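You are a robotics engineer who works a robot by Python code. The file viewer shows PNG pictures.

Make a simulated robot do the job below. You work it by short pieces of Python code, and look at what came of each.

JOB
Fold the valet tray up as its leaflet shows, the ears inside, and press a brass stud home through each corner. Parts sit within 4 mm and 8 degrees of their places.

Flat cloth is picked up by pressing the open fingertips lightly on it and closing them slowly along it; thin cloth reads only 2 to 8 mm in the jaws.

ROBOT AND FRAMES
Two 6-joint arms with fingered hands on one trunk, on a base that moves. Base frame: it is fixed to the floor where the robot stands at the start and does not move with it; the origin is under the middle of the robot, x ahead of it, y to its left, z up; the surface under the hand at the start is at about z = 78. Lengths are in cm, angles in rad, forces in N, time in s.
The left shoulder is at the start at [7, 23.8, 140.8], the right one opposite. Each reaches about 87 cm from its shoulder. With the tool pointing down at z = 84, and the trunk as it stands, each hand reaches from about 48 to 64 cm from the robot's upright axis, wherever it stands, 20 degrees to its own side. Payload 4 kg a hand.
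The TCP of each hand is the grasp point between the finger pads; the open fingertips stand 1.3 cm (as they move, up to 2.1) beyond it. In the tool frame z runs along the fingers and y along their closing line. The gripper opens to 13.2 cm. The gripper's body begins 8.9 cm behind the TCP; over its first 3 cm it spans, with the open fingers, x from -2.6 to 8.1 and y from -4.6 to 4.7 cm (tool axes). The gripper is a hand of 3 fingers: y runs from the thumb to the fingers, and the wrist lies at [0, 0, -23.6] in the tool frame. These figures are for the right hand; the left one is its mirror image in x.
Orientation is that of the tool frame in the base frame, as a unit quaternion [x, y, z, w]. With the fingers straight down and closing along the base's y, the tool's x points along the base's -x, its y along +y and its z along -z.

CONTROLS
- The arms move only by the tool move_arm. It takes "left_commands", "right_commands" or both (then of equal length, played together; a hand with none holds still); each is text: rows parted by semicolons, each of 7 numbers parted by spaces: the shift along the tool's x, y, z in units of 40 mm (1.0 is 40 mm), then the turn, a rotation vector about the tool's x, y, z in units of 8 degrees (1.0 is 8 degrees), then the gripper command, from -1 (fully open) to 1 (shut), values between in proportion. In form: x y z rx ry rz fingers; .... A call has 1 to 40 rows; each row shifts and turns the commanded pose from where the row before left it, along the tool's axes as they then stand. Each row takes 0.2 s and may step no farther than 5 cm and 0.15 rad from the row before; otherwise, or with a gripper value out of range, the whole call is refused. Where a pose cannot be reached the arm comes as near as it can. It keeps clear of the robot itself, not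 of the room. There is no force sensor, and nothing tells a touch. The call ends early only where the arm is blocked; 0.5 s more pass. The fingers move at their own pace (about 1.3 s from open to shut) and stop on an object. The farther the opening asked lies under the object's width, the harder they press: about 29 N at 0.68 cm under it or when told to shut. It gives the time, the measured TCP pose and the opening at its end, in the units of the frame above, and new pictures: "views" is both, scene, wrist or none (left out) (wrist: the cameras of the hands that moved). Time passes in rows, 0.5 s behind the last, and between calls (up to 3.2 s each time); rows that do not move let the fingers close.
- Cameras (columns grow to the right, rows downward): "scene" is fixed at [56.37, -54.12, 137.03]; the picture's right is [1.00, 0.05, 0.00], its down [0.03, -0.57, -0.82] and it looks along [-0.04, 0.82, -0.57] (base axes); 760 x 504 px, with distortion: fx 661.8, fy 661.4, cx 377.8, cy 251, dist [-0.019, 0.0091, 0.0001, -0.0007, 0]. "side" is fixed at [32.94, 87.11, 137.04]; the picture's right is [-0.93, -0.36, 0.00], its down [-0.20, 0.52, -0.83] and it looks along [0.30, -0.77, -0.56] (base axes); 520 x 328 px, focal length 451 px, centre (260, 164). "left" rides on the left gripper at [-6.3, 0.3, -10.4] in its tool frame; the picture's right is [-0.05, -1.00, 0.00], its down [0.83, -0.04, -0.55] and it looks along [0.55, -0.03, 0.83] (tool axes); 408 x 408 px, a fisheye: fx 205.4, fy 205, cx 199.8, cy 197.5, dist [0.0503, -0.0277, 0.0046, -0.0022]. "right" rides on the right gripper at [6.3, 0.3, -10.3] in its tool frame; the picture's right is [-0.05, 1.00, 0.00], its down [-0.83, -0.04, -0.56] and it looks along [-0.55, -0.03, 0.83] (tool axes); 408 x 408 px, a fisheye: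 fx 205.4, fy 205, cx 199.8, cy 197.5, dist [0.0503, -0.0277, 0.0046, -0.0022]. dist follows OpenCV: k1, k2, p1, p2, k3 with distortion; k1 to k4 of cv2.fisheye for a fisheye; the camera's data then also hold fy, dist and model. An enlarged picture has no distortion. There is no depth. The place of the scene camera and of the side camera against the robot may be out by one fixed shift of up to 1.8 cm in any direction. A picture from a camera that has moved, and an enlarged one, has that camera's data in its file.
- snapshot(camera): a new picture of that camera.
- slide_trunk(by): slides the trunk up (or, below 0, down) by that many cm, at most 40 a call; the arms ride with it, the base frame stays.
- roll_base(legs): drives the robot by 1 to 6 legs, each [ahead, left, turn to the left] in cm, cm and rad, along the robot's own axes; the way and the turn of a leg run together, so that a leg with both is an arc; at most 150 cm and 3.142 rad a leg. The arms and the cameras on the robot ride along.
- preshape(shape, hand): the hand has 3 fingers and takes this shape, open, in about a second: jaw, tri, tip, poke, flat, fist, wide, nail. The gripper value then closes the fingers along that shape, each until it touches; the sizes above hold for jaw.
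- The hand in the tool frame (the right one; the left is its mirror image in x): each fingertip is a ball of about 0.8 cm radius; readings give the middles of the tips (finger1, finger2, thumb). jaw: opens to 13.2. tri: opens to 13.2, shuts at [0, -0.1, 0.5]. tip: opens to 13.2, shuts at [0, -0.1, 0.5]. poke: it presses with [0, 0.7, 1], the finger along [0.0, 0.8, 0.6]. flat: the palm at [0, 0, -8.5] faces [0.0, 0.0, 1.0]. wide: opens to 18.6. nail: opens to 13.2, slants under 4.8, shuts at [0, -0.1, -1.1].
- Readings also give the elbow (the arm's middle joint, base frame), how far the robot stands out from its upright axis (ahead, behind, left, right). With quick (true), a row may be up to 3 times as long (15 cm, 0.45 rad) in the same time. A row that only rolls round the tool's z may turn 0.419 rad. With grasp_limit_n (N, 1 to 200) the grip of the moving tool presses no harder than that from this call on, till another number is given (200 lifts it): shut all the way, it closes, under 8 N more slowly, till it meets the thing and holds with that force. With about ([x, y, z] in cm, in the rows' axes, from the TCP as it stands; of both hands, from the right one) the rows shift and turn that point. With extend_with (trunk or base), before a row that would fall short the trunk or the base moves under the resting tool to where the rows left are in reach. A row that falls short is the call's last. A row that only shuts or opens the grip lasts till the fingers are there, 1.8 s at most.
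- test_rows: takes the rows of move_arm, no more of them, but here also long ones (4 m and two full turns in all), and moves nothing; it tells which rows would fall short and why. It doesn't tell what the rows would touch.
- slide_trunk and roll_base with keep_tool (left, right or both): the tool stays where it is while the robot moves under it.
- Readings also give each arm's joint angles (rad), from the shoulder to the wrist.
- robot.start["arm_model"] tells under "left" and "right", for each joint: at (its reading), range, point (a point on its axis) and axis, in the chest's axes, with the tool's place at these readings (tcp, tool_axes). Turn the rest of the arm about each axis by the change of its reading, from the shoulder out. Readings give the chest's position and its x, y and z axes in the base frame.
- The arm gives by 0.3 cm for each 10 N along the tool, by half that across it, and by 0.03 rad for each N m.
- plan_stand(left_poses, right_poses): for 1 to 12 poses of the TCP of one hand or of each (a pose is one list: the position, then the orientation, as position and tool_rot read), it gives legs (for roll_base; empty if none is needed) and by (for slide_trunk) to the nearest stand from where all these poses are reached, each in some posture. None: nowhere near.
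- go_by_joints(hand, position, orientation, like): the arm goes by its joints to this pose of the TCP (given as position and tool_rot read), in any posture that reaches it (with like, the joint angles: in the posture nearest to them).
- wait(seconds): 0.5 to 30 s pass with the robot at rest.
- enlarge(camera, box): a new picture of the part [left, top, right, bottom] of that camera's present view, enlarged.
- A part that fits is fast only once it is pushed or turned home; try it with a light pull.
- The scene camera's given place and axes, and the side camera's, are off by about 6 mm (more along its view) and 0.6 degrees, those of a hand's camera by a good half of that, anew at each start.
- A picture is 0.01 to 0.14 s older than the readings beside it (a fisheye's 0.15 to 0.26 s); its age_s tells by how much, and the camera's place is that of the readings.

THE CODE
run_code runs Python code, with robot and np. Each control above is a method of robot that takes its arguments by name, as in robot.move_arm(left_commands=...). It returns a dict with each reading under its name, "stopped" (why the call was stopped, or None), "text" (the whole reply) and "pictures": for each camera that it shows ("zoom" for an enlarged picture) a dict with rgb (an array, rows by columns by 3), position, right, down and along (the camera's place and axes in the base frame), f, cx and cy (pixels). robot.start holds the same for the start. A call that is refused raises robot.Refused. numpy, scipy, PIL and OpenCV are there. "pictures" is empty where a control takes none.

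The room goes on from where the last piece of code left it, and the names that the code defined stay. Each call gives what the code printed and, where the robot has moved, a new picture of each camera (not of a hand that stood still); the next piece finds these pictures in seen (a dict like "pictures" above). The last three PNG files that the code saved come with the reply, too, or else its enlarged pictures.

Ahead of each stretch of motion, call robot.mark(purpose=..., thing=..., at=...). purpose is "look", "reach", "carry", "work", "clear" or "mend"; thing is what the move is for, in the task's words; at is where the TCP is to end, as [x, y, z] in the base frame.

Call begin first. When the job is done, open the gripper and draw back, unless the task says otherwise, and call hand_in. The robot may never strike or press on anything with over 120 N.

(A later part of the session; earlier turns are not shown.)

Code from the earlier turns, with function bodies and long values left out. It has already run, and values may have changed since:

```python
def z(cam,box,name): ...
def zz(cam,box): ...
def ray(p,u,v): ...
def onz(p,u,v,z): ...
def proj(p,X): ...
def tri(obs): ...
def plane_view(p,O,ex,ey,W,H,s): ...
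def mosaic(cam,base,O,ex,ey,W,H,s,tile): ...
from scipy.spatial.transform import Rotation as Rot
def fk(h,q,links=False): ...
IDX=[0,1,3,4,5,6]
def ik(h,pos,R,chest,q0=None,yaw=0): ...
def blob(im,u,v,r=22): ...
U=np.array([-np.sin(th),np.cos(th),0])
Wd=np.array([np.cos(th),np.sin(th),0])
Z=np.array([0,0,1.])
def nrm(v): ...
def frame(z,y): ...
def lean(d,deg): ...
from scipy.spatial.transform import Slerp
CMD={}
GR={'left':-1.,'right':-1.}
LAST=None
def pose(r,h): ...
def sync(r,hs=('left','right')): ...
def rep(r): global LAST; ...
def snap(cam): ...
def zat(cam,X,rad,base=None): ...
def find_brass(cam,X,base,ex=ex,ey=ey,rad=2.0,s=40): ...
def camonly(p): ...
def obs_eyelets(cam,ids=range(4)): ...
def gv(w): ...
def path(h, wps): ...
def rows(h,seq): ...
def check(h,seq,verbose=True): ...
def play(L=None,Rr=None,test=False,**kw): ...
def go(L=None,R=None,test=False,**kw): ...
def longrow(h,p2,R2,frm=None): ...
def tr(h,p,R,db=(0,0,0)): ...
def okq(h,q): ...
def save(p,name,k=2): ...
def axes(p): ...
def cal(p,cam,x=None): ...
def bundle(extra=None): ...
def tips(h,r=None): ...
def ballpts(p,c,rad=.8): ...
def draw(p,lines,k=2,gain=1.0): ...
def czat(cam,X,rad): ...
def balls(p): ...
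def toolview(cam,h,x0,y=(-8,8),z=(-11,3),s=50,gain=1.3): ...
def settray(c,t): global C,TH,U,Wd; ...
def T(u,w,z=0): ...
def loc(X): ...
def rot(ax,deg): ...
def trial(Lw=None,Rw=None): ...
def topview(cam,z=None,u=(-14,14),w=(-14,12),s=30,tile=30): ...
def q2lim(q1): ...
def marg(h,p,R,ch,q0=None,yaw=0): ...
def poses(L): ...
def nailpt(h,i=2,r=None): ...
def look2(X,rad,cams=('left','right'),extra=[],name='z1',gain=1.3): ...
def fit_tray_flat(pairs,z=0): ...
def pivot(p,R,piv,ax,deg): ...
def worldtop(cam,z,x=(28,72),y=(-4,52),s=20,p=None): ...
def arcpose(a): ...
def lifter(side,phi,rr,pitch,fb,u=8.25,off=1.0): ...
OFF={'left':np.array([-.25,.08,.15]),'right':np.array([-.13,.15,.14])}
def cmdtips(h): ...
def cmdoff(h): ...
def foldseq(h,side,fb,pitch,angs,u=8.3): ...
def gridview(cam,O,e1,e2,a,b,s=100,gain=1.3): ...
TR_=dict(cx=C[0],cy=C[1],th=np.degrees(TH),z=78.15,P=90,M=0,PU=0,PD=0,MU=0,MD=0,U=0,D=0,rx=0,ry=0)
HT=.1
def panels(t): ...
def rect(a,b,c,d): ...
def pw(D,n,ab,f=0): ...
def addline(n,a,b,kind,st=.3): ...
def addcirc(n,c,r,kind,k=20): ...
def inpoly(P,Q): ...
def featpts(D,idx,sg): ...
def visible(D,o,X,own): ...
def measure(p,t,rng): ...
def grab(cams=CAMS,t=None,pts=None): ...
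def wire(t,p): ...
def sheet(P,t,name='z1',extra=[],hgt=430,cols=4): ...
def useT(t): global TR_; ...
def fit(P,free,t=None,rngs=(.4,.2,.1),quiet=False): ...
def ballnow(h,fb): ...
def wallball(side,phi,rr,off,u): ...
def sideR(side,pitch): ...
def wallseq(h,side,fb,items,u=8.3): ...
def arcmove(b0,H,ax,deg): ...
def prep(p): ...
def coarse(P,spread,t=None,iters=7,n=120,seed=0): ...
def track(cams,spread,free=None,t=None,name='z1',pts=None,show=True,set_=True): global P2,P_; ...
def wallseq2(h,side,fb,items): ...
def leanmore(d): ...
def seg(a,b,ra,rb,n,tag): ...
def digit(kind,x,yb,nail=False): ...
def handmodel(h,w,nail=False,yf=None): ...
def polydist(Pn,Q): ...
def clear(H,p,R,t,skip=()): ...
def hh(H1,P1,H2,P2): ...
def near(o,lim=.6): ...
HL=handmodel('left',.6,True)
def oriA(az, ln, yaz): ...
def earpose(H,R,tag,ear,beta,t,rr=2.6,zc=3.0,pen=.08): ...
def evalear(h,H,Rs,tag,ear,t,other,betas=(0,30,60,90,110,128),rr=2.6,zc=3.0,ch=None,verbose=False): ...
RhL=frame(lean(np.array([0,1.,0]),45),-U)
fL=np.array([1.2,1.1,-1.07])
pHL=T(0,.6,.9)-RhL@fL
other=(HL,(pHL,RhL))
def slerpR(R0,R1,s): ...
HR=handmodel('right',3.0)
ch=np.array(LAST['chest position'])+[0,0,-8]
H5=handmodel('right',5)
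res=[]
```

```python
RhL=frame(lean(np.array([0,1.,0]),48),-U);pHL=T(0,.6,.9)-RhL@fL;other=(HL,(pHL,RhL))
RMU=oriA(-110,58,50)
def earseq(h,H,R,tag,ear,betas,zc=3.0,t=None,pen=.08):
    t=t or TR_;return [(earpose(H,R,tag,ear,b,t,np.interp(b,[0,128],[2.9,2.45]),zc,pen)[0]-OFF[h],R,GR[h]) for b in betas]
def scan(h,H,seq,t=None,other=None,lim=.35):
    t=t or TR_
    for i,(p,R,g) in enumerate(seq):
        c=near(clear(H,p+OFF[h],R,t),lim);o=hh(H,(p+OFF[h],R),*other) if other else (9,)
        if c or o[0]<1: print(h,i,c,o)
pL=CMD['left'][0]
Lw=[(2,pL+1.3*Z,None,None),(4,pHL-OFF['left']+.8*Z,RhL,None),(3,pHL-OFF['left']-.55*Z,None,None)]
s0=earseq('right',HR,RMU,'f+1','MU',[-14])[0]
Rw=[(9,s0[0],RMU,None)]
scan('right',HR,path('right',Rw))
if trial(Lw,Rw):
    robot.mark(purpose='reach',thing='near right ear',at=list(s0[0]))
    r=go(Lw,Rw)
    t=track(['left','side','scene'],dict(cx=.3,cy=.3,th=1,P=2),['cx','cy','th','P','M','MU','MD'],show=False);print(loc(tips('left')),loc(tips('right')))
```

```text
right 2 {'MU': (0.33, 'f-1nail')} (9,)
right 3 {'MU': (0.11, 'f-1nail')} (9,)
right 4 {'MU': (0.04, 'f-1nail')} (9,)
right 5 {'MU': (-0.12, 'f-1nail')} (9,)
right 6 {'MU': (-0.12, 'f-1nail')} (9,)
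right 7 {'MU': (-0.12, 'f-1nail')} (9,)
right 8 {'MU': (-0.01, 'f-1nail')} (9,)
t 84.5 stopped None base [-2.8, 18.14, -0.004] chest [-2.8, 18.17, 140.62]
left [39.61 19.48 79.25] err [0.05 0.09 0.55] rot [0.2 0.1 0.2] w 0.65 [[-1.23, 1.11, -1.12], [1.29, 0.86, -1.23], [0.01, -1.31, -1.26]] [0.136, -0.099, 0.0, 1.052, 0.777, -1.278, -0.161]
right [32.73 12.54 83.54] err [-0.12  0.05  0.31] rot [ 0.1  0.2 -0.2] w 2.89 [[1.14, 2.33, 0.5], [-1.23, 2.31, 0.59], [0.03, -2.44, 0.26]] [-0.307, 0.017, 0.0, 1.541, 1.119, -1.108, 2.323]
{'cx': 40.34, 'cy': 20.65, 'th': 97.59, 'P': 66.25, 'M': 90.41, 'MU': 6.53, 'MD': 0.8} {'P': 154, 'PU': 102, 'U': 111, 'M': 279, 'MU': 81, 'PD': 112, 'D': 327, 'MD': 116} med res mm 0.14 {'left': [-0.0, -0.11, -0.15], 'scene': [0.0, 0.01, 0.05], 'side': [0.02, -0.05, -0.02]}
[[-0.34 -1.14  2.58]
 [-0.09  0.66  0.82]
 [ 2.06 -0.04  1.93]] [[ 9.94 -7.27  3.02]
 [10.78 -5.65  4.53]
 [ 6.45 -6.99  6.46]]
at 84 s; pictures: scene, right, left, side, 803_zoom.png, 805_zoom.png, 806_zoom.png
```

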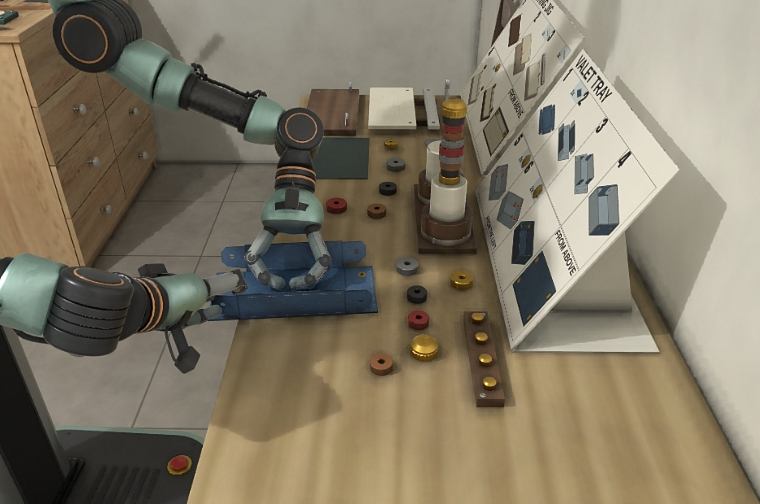

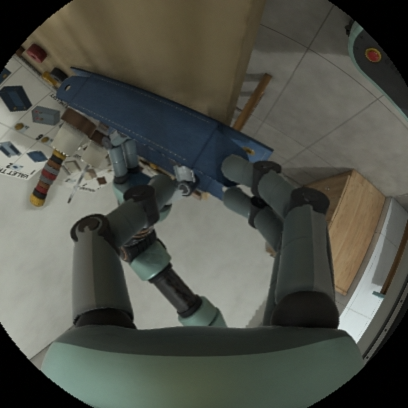

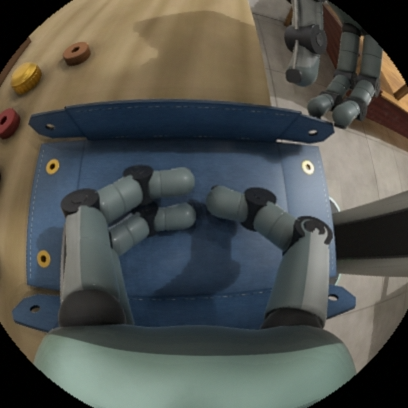

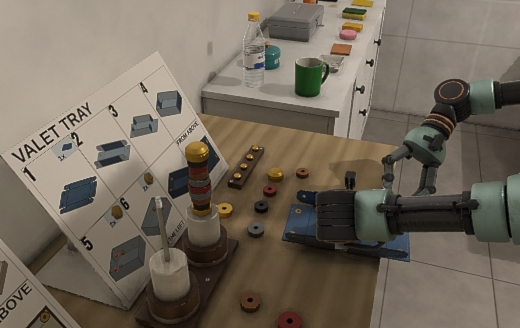

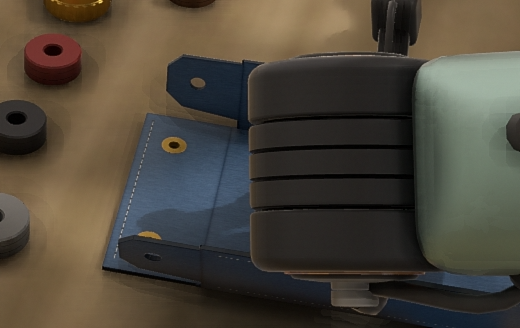

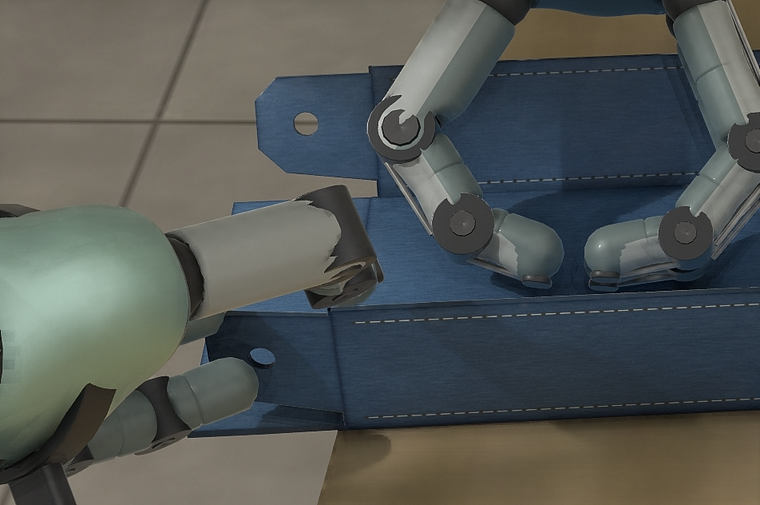

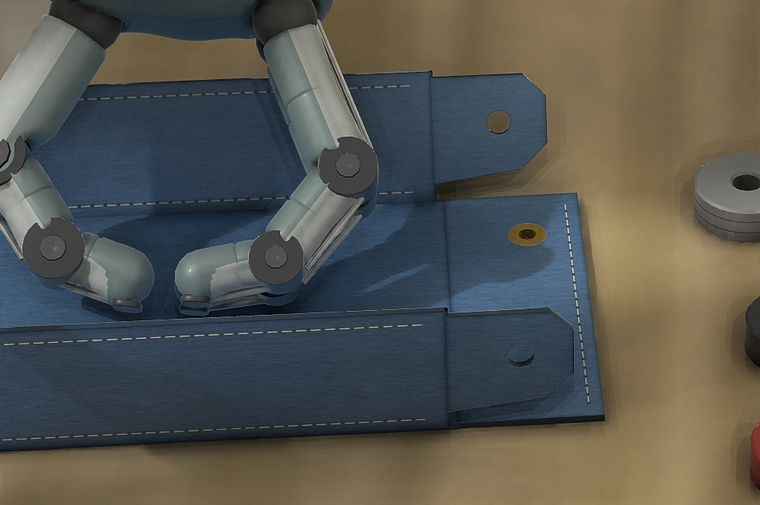

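```python
seq=earseq('right',HR,RMU,'f+1','MU',[0,14,30,46,62,78,93,106,117,125])
t_=robot.test_rows(right_commands=rows('right',seq))['text'];print(t_[:200])
if t_.startswith('every'):
    robot.mark(purpose='work',thing='near right ear',at=list(seq[-1][0]))
    r=play(None,seq)
    t1=dict(TR_);t1.update(MU=120)
    t=track(['left','side','scene','right'],dict(cx=.3,cy=.3,th=2,M=4,MU=10),['cx','cy','th','P','M','MU'],t1);print(loc(tips('left')),loc(tips('right')))
```

```text
every row is in reach
right fingertips at the last pose, as now bent (base frame): [[34.2, 16.8, 81.1], [33.2, 18.3, 82.6], [37.6, 17.7, 84.5]]
t 87.5 stopped None base [-2.8, 18.14, -0.004] chest [-3.06, 18.18, 140.65]
left [39.48 19.62 79.42] err [-0.08  0.23  0.72] rot [0.4 0.2 0. ] w 0.64 [[-1.23, 1.11, -1.12], [1.17, 1.11, -1.12], [0.01, -1.31, -1.26]] [0.131, -0.099, 0.0, 1.061, 0.775, -1.281, -0.155]
right [35.43 17.12 83.51] err [-0.13 -0.03  0.32] rot [-0.   0.1  0. ] w 2.92 [[1.14, 2.33, 0.5], [-1.22, 2.2, 0.48], [0.03, -2.44, 0.26]] [-0.225, -0.103, 0.0, 1.468, 0.991, -1.103, 2.335]
{'cx': 40.44, 'cy': 20.61, 'th': 97.65, 'P': 65.91, 'M': 91.61, 'MU': 121.64} {'P': 163, 'PU': 68, 'U': 213, 'M': 423, 'PD': 135, 'D': 328, 'MD': 161, 'MU': 19} med res mm 0.14 {'left': [0.04, -0.12, 0.03], 'right': [0.07, 0.04, -0.02], 'scene': [0.01, -0.01, 0.11], 'side': [0.0, -0.07, 0.03]}
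[[-0.14 -0.95  2.75]
 [-0.13  0.68  0.99]
 [ 2.26  0.17  2.1 ]] [[ 6.75 -3.04  2.99]
 [ 7.55 -1.51  4.6 ]
 [ 3.28 -2.75  6.43]]
at 88 s; pictures: scene, right, side, z1.png
```

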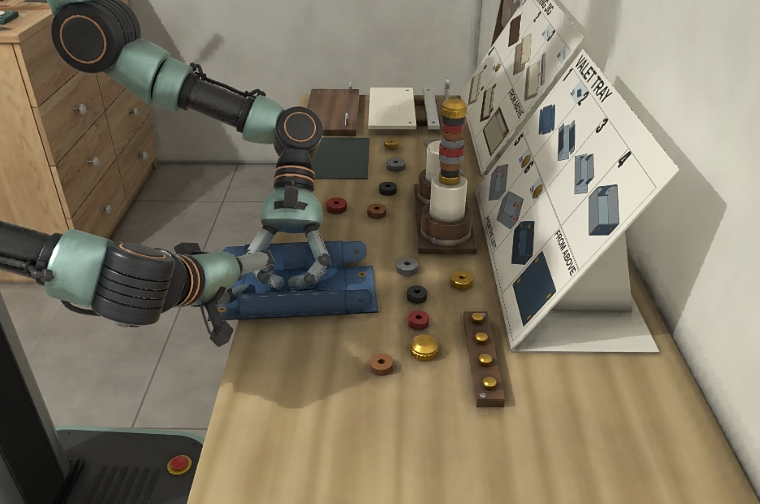

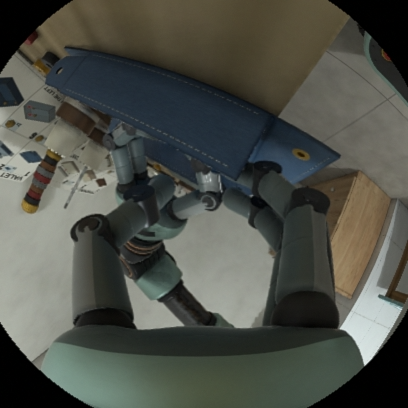

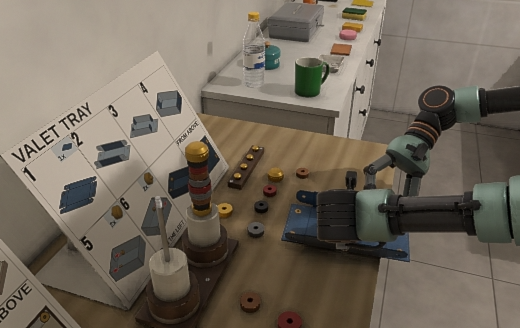

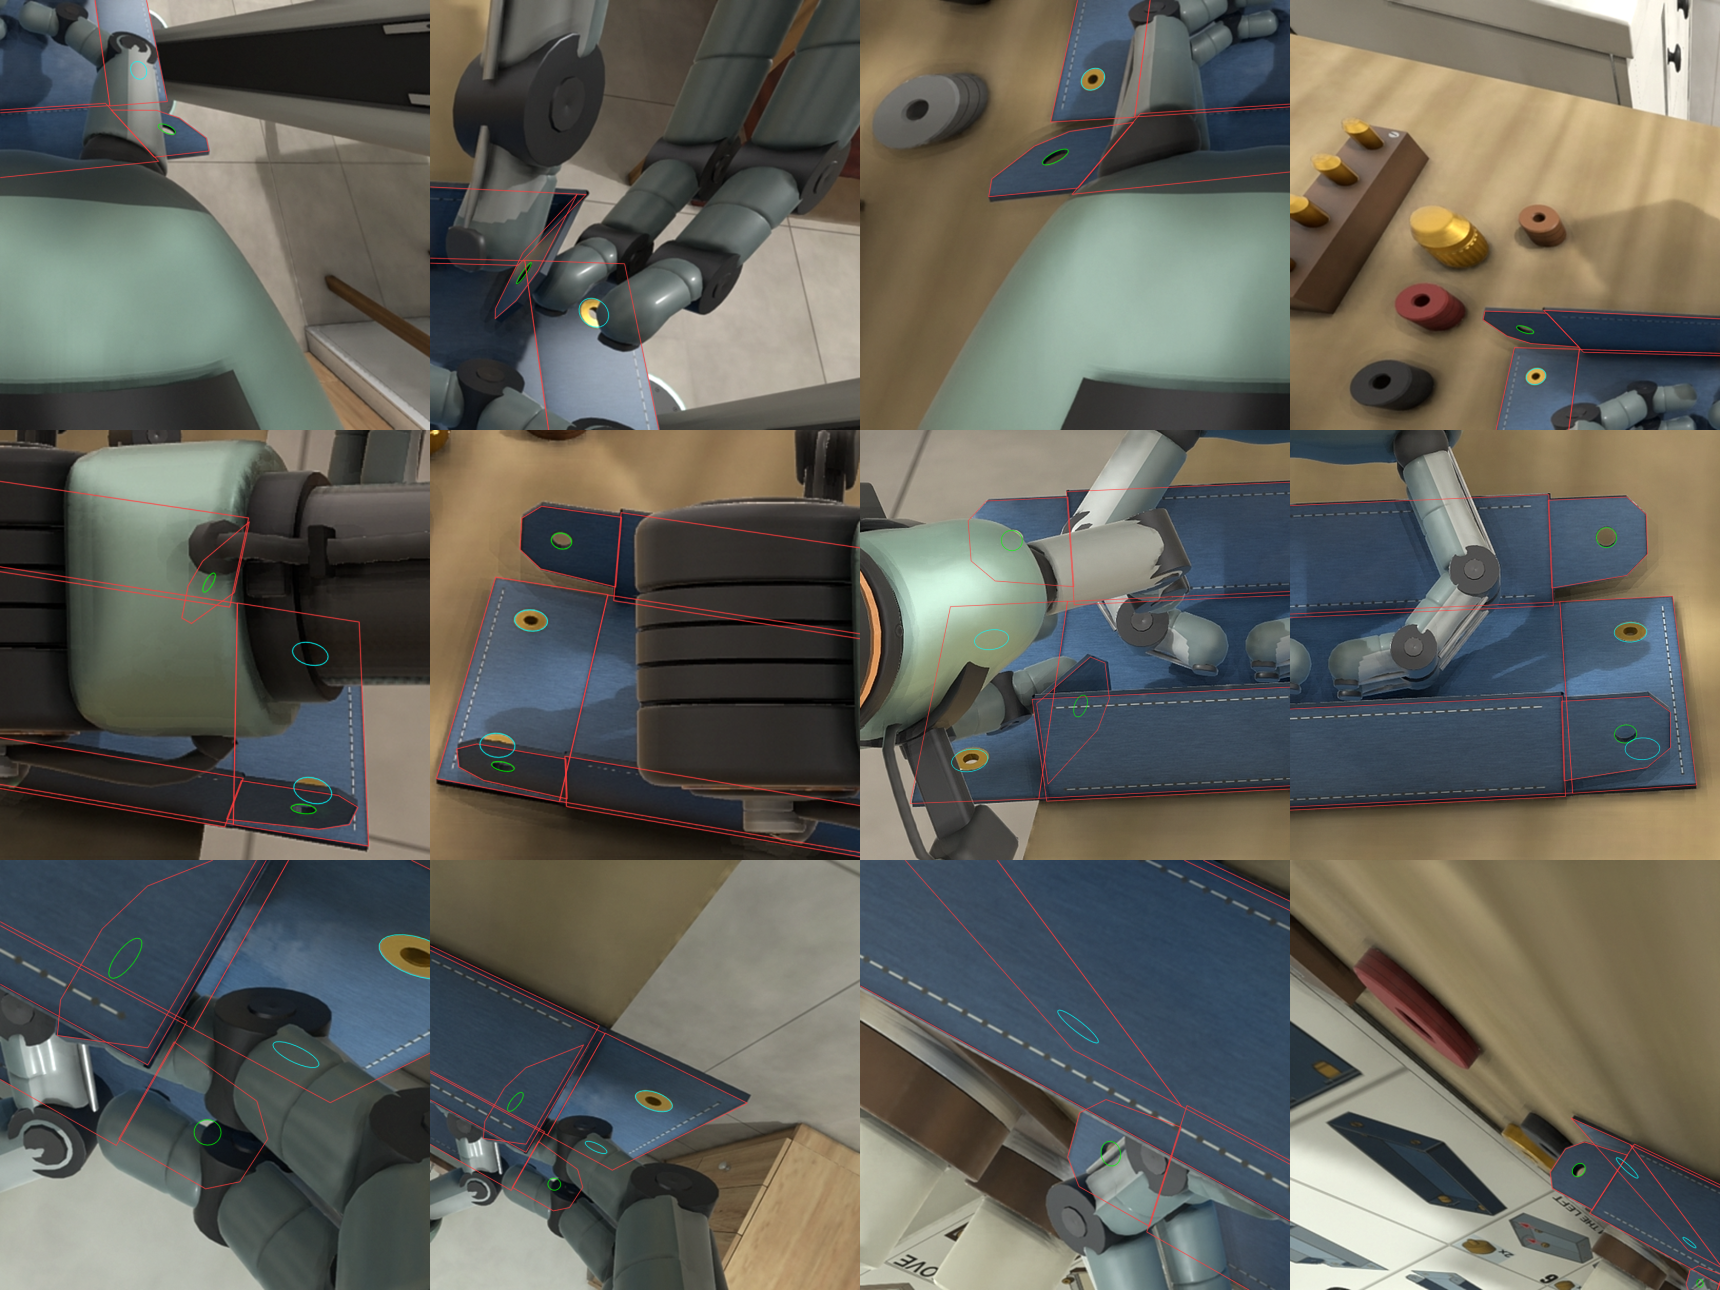

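```python
tref=dict(TR_);tref['M']=90.6
seq=earseq('right',HR,RMU,'f+1','MU',[130,133],t=tref)
r=play(None,seq)
t1=dict(TR_);t1.update(MU=128)
t=track(['left','scene'],dict(cx=.1,cy=.1,M=2,MU=6),['cx','cy','th','M','MU'],t1,show=False)
seq=earseq('right',HR,RMU,'f+1','MU',[115,92,65],t=tref)
robot.mark(purpose='clear',thing='near right ear',at=list(seq[-1][0]))
r=play(None,seq)
t1=dict(TR_);t1.update(MU=85,M=90.6)
t=track(['left','scene'],dict(cx=.1,cy=.1,M=2,MU=10),['cx','cy','th','M','MU'],t1)
```

```text
t 88.4 stopped None base [-2.8, 18.14, -0.004] chest [-3.06, 18.18, 140.65]
left [39.46 19.62 79.42] err [-0.1   0.23  0.72] rot [0.4 0.1 0.2] w 0.65 [[-1.23, 1.11, -1.12], [1.17, 1.11, -1.12], [0.01, -1.31, -1.26]] [0.131, -0.099, 0.0, 1.063, 0.775, -1.281, -0.155]
right [35.89 17.15 83.4 ] err [-0.12  0.13  0.22] rot [-0.   0.1  0. ] w 2.92 [[1.14, 2.33, 0.5], [-1.22, 2.2, 0.48], [0.03, -2.44, 0.26]] [-0.211, -0.101, 0.0, 1.454, 0.991, -1.103, 2.337]
{'cx': 40.45, 'cy': 20.49, 'th': 97.67, 'M': 89.24, 'MU': 129.6} {'P': 135, 'PU': 38, 'U': 27, 'M': 252, 'PD': 103, 'D': 230, 'MD': 66, 'MU': 6} med res mm 0.11 {'left': [0.07, -0.23, 0.05], 'scene': [0.02, 0.03, 0.09]}
t 89.4 stopped None base [-2.79, 18.14, -0.004] chest [-3.1, 18.15, 140.65]
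left [39.44 19.62 79.42] err [-0.12  0.23  0.72] rot [0.4 0.1 0.1] w 0.67 [[-1.23, 1.11, -1.12], [1.17, 1.11, -1.12], [0.01, -1.31, -1.26]] [0.131, -0.099, 0.0, 1.063, 0.775, -1.281, -0.155]
right [32.84 16.41 83.51] err [-0.14  0.11  0.33] rot [ 0.   0.1 -0. ] w 2.94 [[1.14, 2.33, 0.5], [-1.22, 2.2, 0.48], [0.03, -2.44, 0.26]] [-0.302, -0.087, 0.0, 1.532, 1.012, -1.103, 2.32]
{'cx': 40.42, 'cy': 20.69, 'th': 97.64, 'M': 86.7, 'MU': 87.19} {'P': 151, 'PU': 47, 'U': 97, 'M': 281, 'MU': 32, 'PD': 103, 'D': 240, 'MD': 78} med res mm 0.15 {'left': [0.02, -0.04, 0.0], 'scene': [0.0, 0.0, 0.01]}
at 89 s; pictures: scene, right, side, z1.png
```

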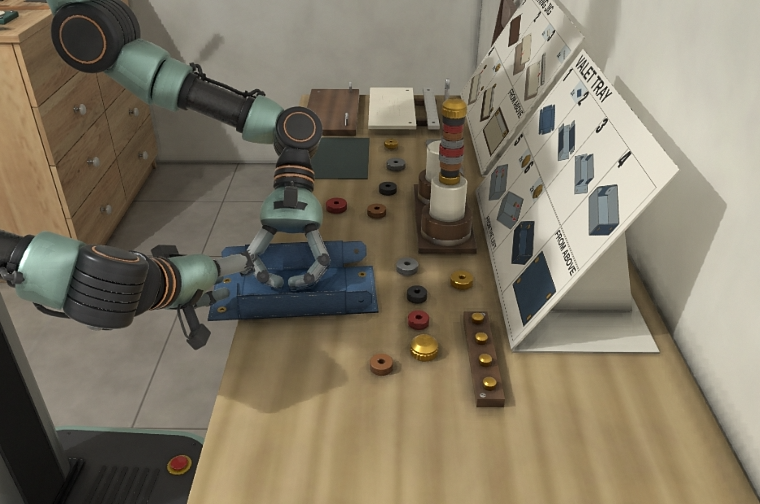

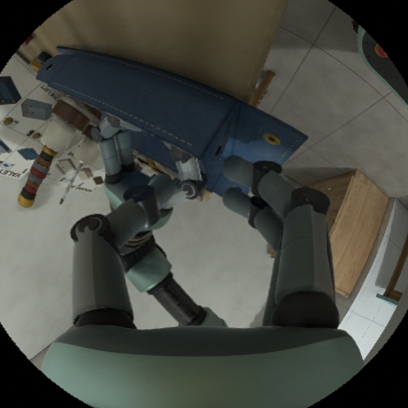

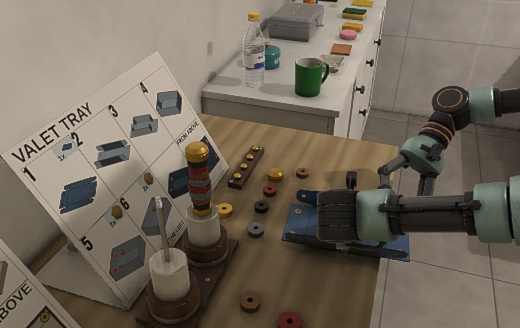

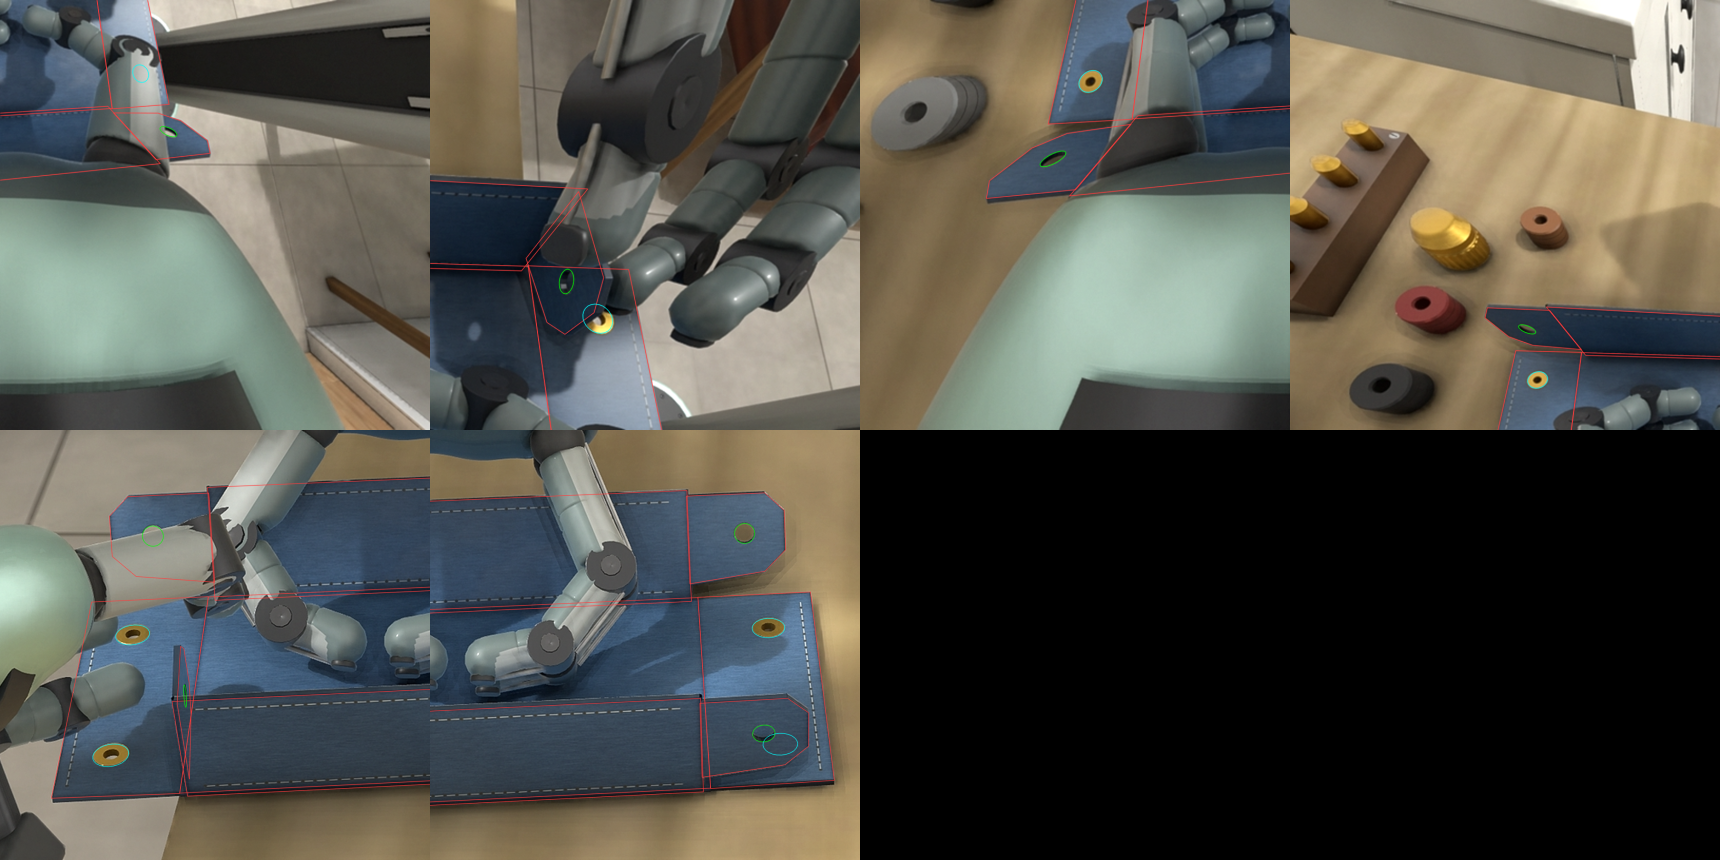

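```python
ch=np.array(LAST['chest position'])+[0,0,-10.5]
print(marg('right',*pose(LAST,'right'),ch),marg('left',*pose(LAST,'left'),ch))
RMD=oriA(-60,54,-68)
print(evalear('right',H5,lambda b:RMD,'f-1','MD',TR_,(HL,pose(LAST,'left')),betas=(-15,0,30,60,90,110,133),zc=3.2,ch=ch,verbose=True))
pR,RR=CMD['right']
def toMD():
    s0=earseq('right',H5,RMD,'f-1','MD',[-16],zc=3.2)[0];pR,RR=CMD['right']
    return [(3,pR+2.0*U-1.5*Wd+2*Z,None,None),(10,T(-1,-10.5,8)-OFF['right'],slerpR(RR,RMD,.55),gv(4)),(8,s0[0]+1.2*Z-1*Wd,RMD,gv(5)),(2,s0[0],None,None)]
scan('right',H5,path('right',toMD()),other=(HL,pose(LAST,'left')))
q=None
for p,R,g in path('right',toMD())[::2]:
    m,q=marg('right',p,R,ch,q);print(round(m,2),end=' ')
```

```text
(np.float64(0.021006132072301925), array([-0.38287589, -0.13999387,  0.        ,  1.93482421,  0.86498857,
       -1.30797807,  2.59033258])) (np.float64(0.03198060656680396), array([ 0.0413975 , -0.12901939,  0.        ,  1.51742337,  0.703079  ,
       -1.55922771,  0.09065936]))
-15 {'MD': (0.52, 'f-1dist')} (5.61, 'Tnail', 'f-1mid') 0.12 [ 0.81 -0.06  0.42  0.78 -1.72 -0.17]
0 {'MD': (0.59, 'f+1ball')} (5.2, 'Tnail', 'f-1mid') 0.04 [ 0.86 -0.06  0.34  0.77 -1.69 -0.19]
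30 {'MD': (0.78, 'f+1ball')} (4.09, 'Tnail', 'f-1mid') -0.0 [ 0.88 -0.09  0.3   0.77 -1.66 -0.18]
60 {'MD': (0.79, 'f-1dist')} (2.88, 'Tnail', 'f-1mid') 0.14 [ 0.77 -0.11  0.51  0.76 -1.72 -0.1 ]
90 {'MD': (0.63, 'f-1dist')} (2.27, 'Tball', 'f-1mid') 0.12 [ 0.67 -0.13  0.68  0.75 -1.77 -0.04]
110 {'MD': (0.52, 'f-1dist')} (2.29, 'Tball', 'f-1dist') 0.11 [ 0.61 -0.13  0.77  0.75 -1.8  -0.02]
133 {'M': (0.33, 'f-1mid'), 'MD': (0.33999999999999997, 'f-1dist')} (2.34, 'f+1nail', 'f-1mid') 0.1 [ 0.56 -0.13  0.86  0.75 -1.83  0.  ]
(0.33, np.float64(-0.00048604413922043177))
right 22 {'MD': (0.13, 'f+1nail')} (5.74, 'Tnail', 'f-1mid')
0.05 0.09 0.2 0.28 0.3 0.3 0.25 0.18 0.15 0.18 0.16 -0.04
at 89 s; pictures: none, as the robot has not moved
```

```python
import inspect
from PIL import Image
a=robot.snapshot(camera='scene')['pictures']['scene']['rgb']; Image.fromarray(a).save('a.png')
a=robot.snapshot(camera='side')['pictures']['side']['rgb']; Image.fromarray(a).save('b.png')
a=np.hstack([robot.snapshot(camera=c)['pictures'][c]['rgb'] for c in ('left','right')]); Image.fromarray(a).save('c.png')
```

```text
at 89 s; pictures: a.png, b.png, c.png
```

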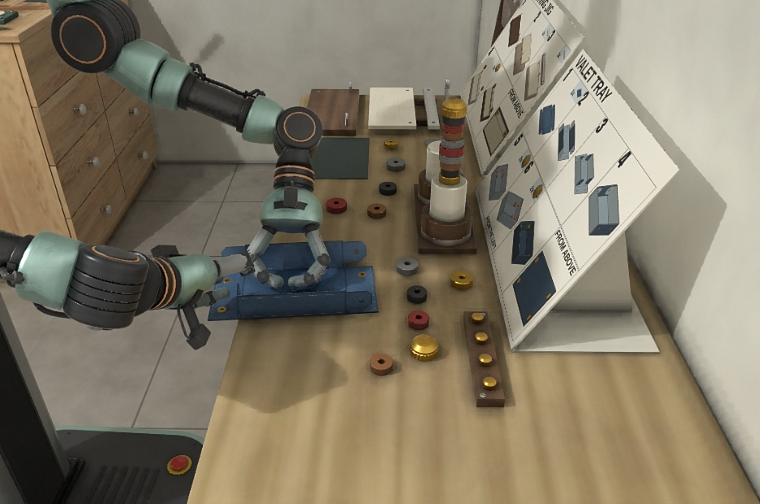

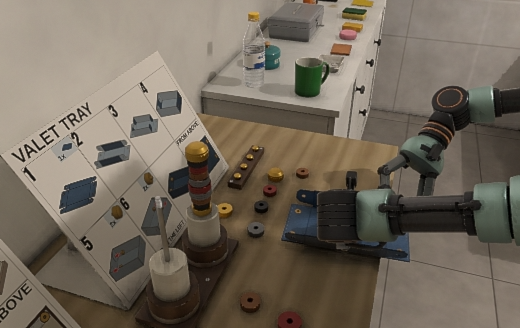

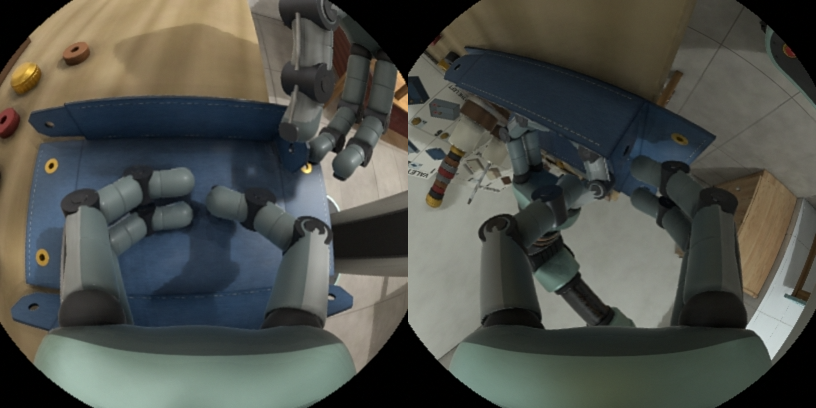

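```python
ch0=np.array(LAST['chest position'])
S=path('right',toMD())+earseq('right',H5,RMD,'f-1','MD',[0,30,60,90,110,133],zc=3.2)
for db in [(0,0,-10.5),(0,0,-12),(0,0,-13.5),(2,0,-10),(3,0,-9)]:
    ch=ch0+db;q=None;ms=[]
    for p,R,g in [(*CMD['right'],0)]+S:
        m,q=marg('right',p,R,ch,q);ms.append(round(m,2))
    print(db,'L',round(marg('left',*CMD['left'],ch)[0],2),'R',ms)
print(HL[0].shape)
scan('right',H5,path('right',toMD()),other=(HL,(CMD['left'][0]+OFF['left'],CMD['left'][1])))
```

```text
(0, 0, -10.5) L 0.03 R [np.float64(0.03), np.float64(0.05), np.float64(0.07), np.float64(0.09), np.float64(0.15), np.float64(0.2), np.float64(0.25), np.float64(0.28), np.float64(0.29), np.float64(0.3), np.float64(0.31), np.float64(0.3), np.float64(0.3), np.float64(0.25), np.float64(0.21), np.float64(0.18), np.float64(0.16), np.float64(0.15), np.float64(0.16), np.float64(0.18), np.float64(0.17), np.float64(0.16), np.float64(0.09), np.float64(-0.04), np.float64(-0.01), np.float64(-0.01), np.float64(-0.03), np.float64(-0.1), np.float64(-0.15), np.float64(-0.2)]
(0, 0, -12) L 0.03 R [np.float64(0.02), np.float64(0.04), np.float64(0.06), np.float64(0.09), np.float64(0.15), np.float64(0.21), np.float64(0.25), np.float64(0.28), np.float64(0.3), np.float64(0.31), np.float64(0.31), np.float64(0.31), np.float64(0.29), np.float64(0.24), np.float64(0.19), np.float64(0.16), np.float64(0.13), np.float64(0.12), np.float64(0.12), np.float64(0.13), np.float64(0.14), np.float64(0.15), np.float64(0.18), np.float64(0.2), np.float64(0.15), np.float64(0.16), np.float64(0.14), np.float64(0.12), np.float64(0.11), np.float64(0.1)]
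(0, 0, -13.5) L 0.02 R [np.float64(0.01), np.float64(0.03), np.float64(0.05), np.float64(0.08), np.float64(0.15), np.float64(0.21), np.float64(0.26), np.float64(0.29), np.float64(0.31), np.float64(0.32), np.float64(0.32), np.float64(0.32), np.float64(0.28), np.float64(0.23), np.float64(0.18), np.float64(0.14), np.float64(0.11), np.float64(0.09), np.float64(0.09), np.float64(0.09), np.float64(0.1), np.float64(0.1), np.float64(0.12), np.float64(0.15), np.float64(0.17), np.float64(0.16), np.float64(0.13), np.float64(0.11), np.float64(0.1), np.float64(0.07)]
(2, 0, -10) L 0.03 R [np.float64(0.02), np.float64(0.04), np.float64(0.06), np.float64(0.09), np.float64(0.15), np.float64(0.21), np.float64(0.25), np.float64(0.28), np.float64(0.3), np.float64(0.31), np.float64(0.31), np.float64(0.31), np.float64(0.3), np.float64(0.26), np.float64(0.21), np.float64(0.17), np.float64(0.15), np.float64(0.13), np.float64(0.13), np.float64(0.13), np.float64(0.14), np.float64(0.15), np.float64(0.17), np.float64(0.19), np.float64(0.18), np.float64(0.16), np.float64(0.13), np.float64(0.1), np.float64(0.09), np.float64(0.08)]
(3, 0, -9) L 0.03 R [np.float64(0.03), np.float64(0.04), np.float64(0.07), np.float64(0.09), np.float64(0.15), np.float64(0.21), np.float64(0.25), np.float64(0.28), np.float64(0.3), np.float64(0.31), np.float64(0.31), np.float64(0.31), np.float64(0.3), np.float64(0.27), np.float64(0.22), np.float64(0.18), np.float64(0.15), np.float64(0.14), np.float64(0.13), np.float64(0.14), np.float64(0.14), np.float64(0.15), np.float64(0.17), np.float64(0.19), np.float64(0.18), np.float64(0.15), np.float64(0.12), np.float64(0.09), np.float64(0.08), np.float64(0.06)]
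(89, 3)
right 22 {'MD': (0.13, 'f+1nail')} (5.88, 'Tnail', 'f-1mid')
at 89 s; pictures: none, as the robot has not moved
```

```python
robot.mark(purpose='reach',thing='far right ear of the valet tray',at=(toMD()[-1][1]).round(1).tolist())
r=robot.slide_trunk(by=-12,keep_tool='both');rep(r)
for h in('left','right'): print(h,OFF[h],cmdoff(h))
```

```text
t 91.8 stopped None base [-2.79, 18.14, -0.004] chest [-3.06, 18.33, 128.73]
left [39.44 19.64 79.43] err [-0.12  0.25  0.73] rot [ 0.3 -0.2  0.2] w 0.67 [[-1.23, 1.11, -1.12], [1.21, 1.17, -1.12], [0.01, -1.31, -1.26]] [0.021, -0.143, 0.0, 1.587, 0.688, -1.59, 0.119]
right [33.1  16.19 83.62] err [ 0.12 -0.11  0.44] rot [-0.   0.1 -0.2] w 2.94 [[1.14, 2.33, 0.5], [-1.22, 2.2, 0.48], [0.03, -2.44, 0.26]] [-0.393, -0.143, 0.0, 1.993, 0.855, -1.342, 2.621]
left [-0.24  0.04  0.15] (array([-0.15,  0.09,  0.14]), array([0.02, 0.15, 0.6 ]))
right [-0.06  0.11  0.2 ] (array([-0.04,  0.1 ,  0.2 ]), array([ 0.16, -0.21,  0.23]))
at 92 s; pictures: scene, side
```

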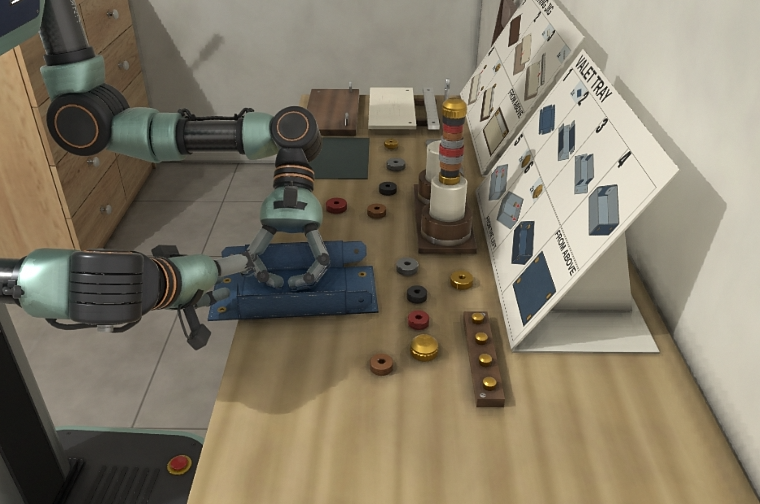

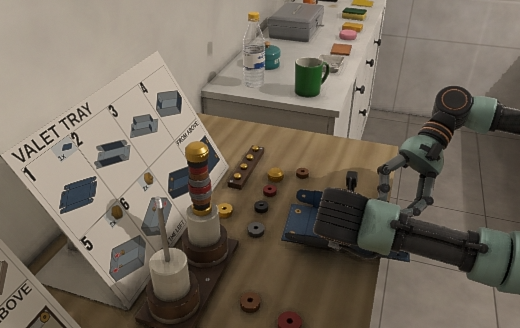

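```python
for h in('left','right'): OFF[h]=cmdoff(h)[0]
ok=trial(None,toMD())
if ok:
    r=go(None,toMD())
    t=track(('scene','side','left','right'),dict(cx=.15,cy=.15,th=.8,M=2,MD=3,P=2,MU=2),['cx','cy','th','P','M','MU','MD','PU','PD','U','D'])
    print(loc(tips('right')),cmdoff('right'))
```

```text
t 97.2 stopped None base [-2.8, 18.14, -0.004] chest [-2.82, 18.38, 128.65]
left [39.52 19.64 79.43] err [-0.04  0.25  0.73] rot [ 0.2 -0.1  0.2] w 0.67 [[-1.23, 1.11, -1.12], [1.2, 1.11, -1.12], [0.01, -1.31, -1.26]] [0.019, -0.143, 0.0, 1.588, 0.688, -1.59, 0.117]
right [48.53 14.29 83.51] err [0.1  0.19 0.29] rot [0.  0.1 0.1] w 4.83 [[1.19, 3.31, 0.5], [-1.2, 3.15, 0.57], [0.04, -3.35, 0.41]] [0.747, -0.058, 0.0, 0.6, 0.785, -1.81, -0.087]
{'cx': 40.44, 'cy': 20.68, 'th': 97.56, 'P': 66.05, 'M': 86.71, 'MU': 86.19, 'MD': 0.66, 'PU': 1.17, 'PD': 0.85, 'U': 0.6, 'D': 0.78} {'M': 254, 'U': 244, 'P': 103, 'PD': 114, 'D': 360, 'PU': 44, 'MD': 111, 'MU': 58} med res mm 0.15 {'left': [0.03, -0.04, -0.08], 'right': [-0.1, 0.1, 0.01], 'scene': [0.0, 0.02, 0.09], 'side': [-0.02, -0.06, 0.0]}
[[-10.3   -5.75   4.85]
 [ -9.79  -7.26   3.07]
 [ -3.9   -7.57   6.07]] (array([-0.08,  0.07,  0.28]), array([0.18, 0.13, 0.01]))
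at 97 s; pictures: scene, right, side, z1.png
```

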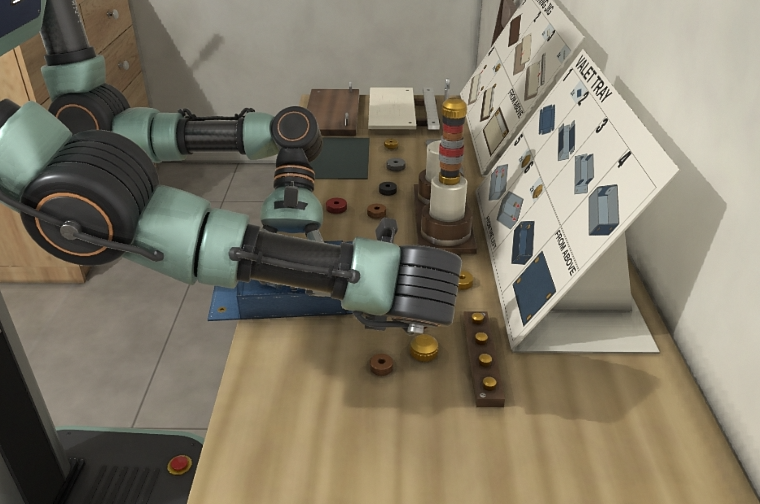

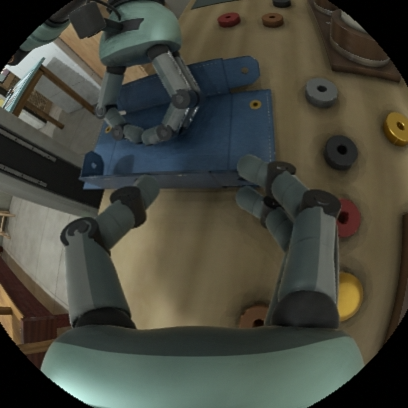

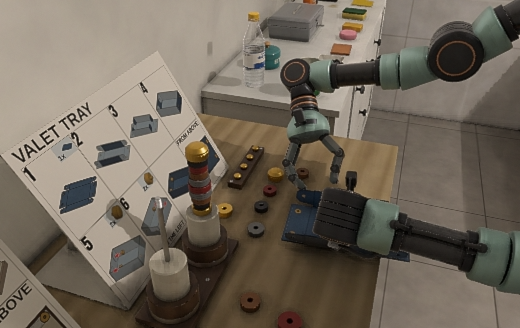

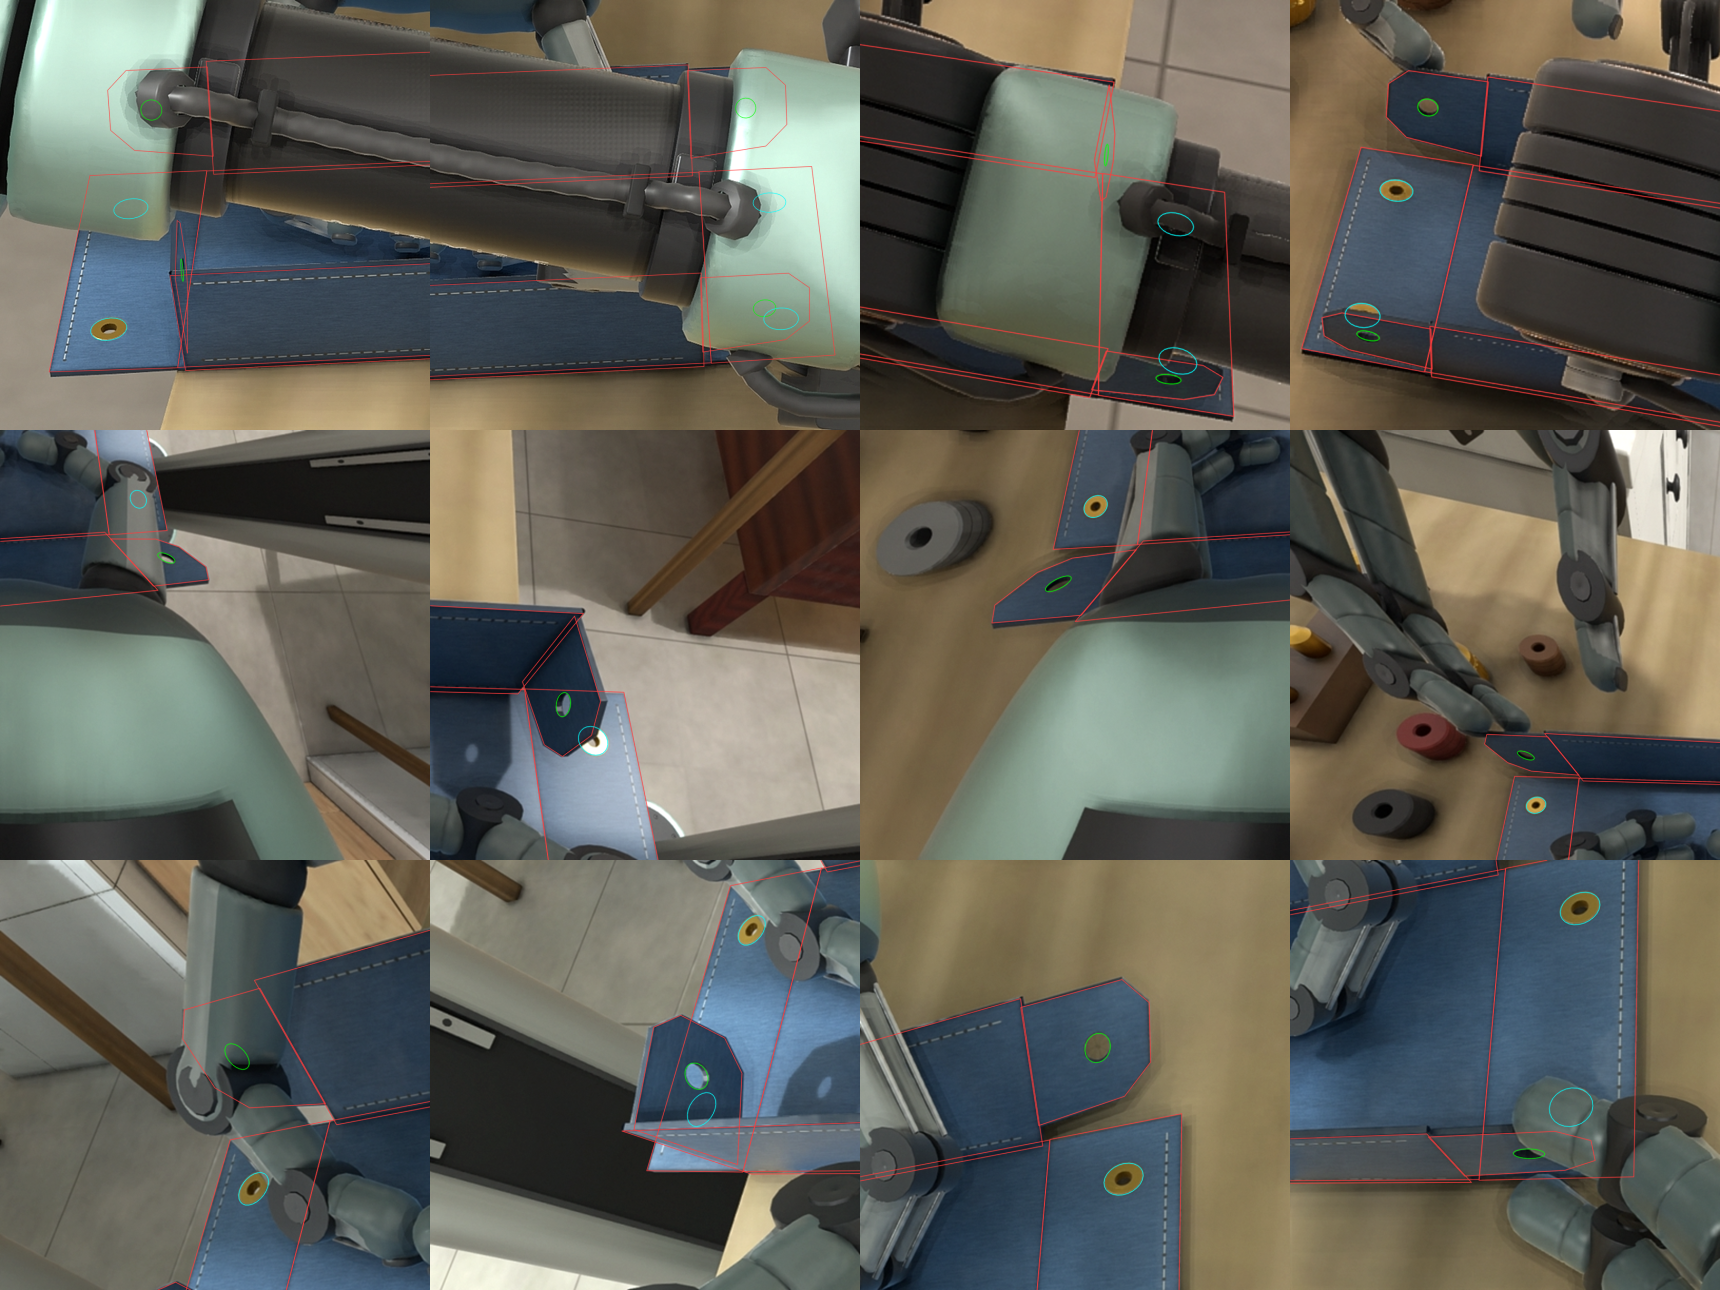

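```python
OFF['right']=cmdoff('right')[0]+np.array([.08,.06,0])
bs=[0,15,30,45,60,75,90,103,115,125,131,135,135]
S=earseq('right',H5,RMD,'f-1','MD',bs,zc=3.2)
oth=(HL,pose(LAST,'left'))
for b,(p,R,g) in zip(bs,S):
    tt=dict(TR_);tt['MD']=b
    print(b,near(clear(H5,p+OFF['right'],R,tt),.5),hh(H5,(p+OFF['right'],R),*oth))
play(None,S,test=True)
```

```text
0 {'MD': (-0.08, 'f-1nail')} (5.27, 'Tnail', 'f-1mid')
15 {'MD': (-0.08, 'f-1nail')} (4.7, 'Tnail', 'f-1mid')
30 {'MD': (-0.08, 'f-1nail')} (4.07, 'Tnail', 'f-1mid')
45 {'MD': (-0.08, 'f-1nail')} (3.43, 'Tnail', 'f-1mid')
60 {'MD': (-0.08, 'f-1nail')} (2.85, 'Tnail', 'f-1mid')
75 {'MD': (-0.08, 'f-1ball')} (2.47, 'Tball', 'f-1mid')
90 {'MD': (-0.08, 'f-1ball')} (2.29, 'Tball', 'f-1mid')
103 {'MD': (-0.08, 'f-1ball')} (2.31, 'Tball', 'f-1dist')
115 {'MD': (-0.08, 'f-1ball')} (2.37, 'Tball', 'f-1dist')
125 {'MD': (-0.08, 'f-1ball')} (2.47, 'Tball', 'f-1dist')
131 {'M': (0.42, 'f-1mid'), 'MD': (-0.08, 'f-1ball')} (2.51, 'f+1nail', 'f-1mid')
135 {'M': (0.25, 'f-1mid'), 'MD': (-0.08, 'f-1ball')} (2.42, 'f+1nail', 'f-1mid')
135 {'M': (0.25, 'f-1mid'), 'MD': (-0.08, 'f-1ball')} (2.42, 'f+1nail', 'f-1mid')
right ik err 0.00 margin (np.float64(0.13), 11) jump 0.11 end [ 0.54 -0.13  0.93  0.76 -1.88  0.03]
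every row is in reach
right fingertips at the last pose, as now bent (base frame): [[46.9, 19.6, 83.3], [46.8, 18.1, 81.4], [40.9, 16.9, 84.4]]
at 97 s; pictures: scene, side
```

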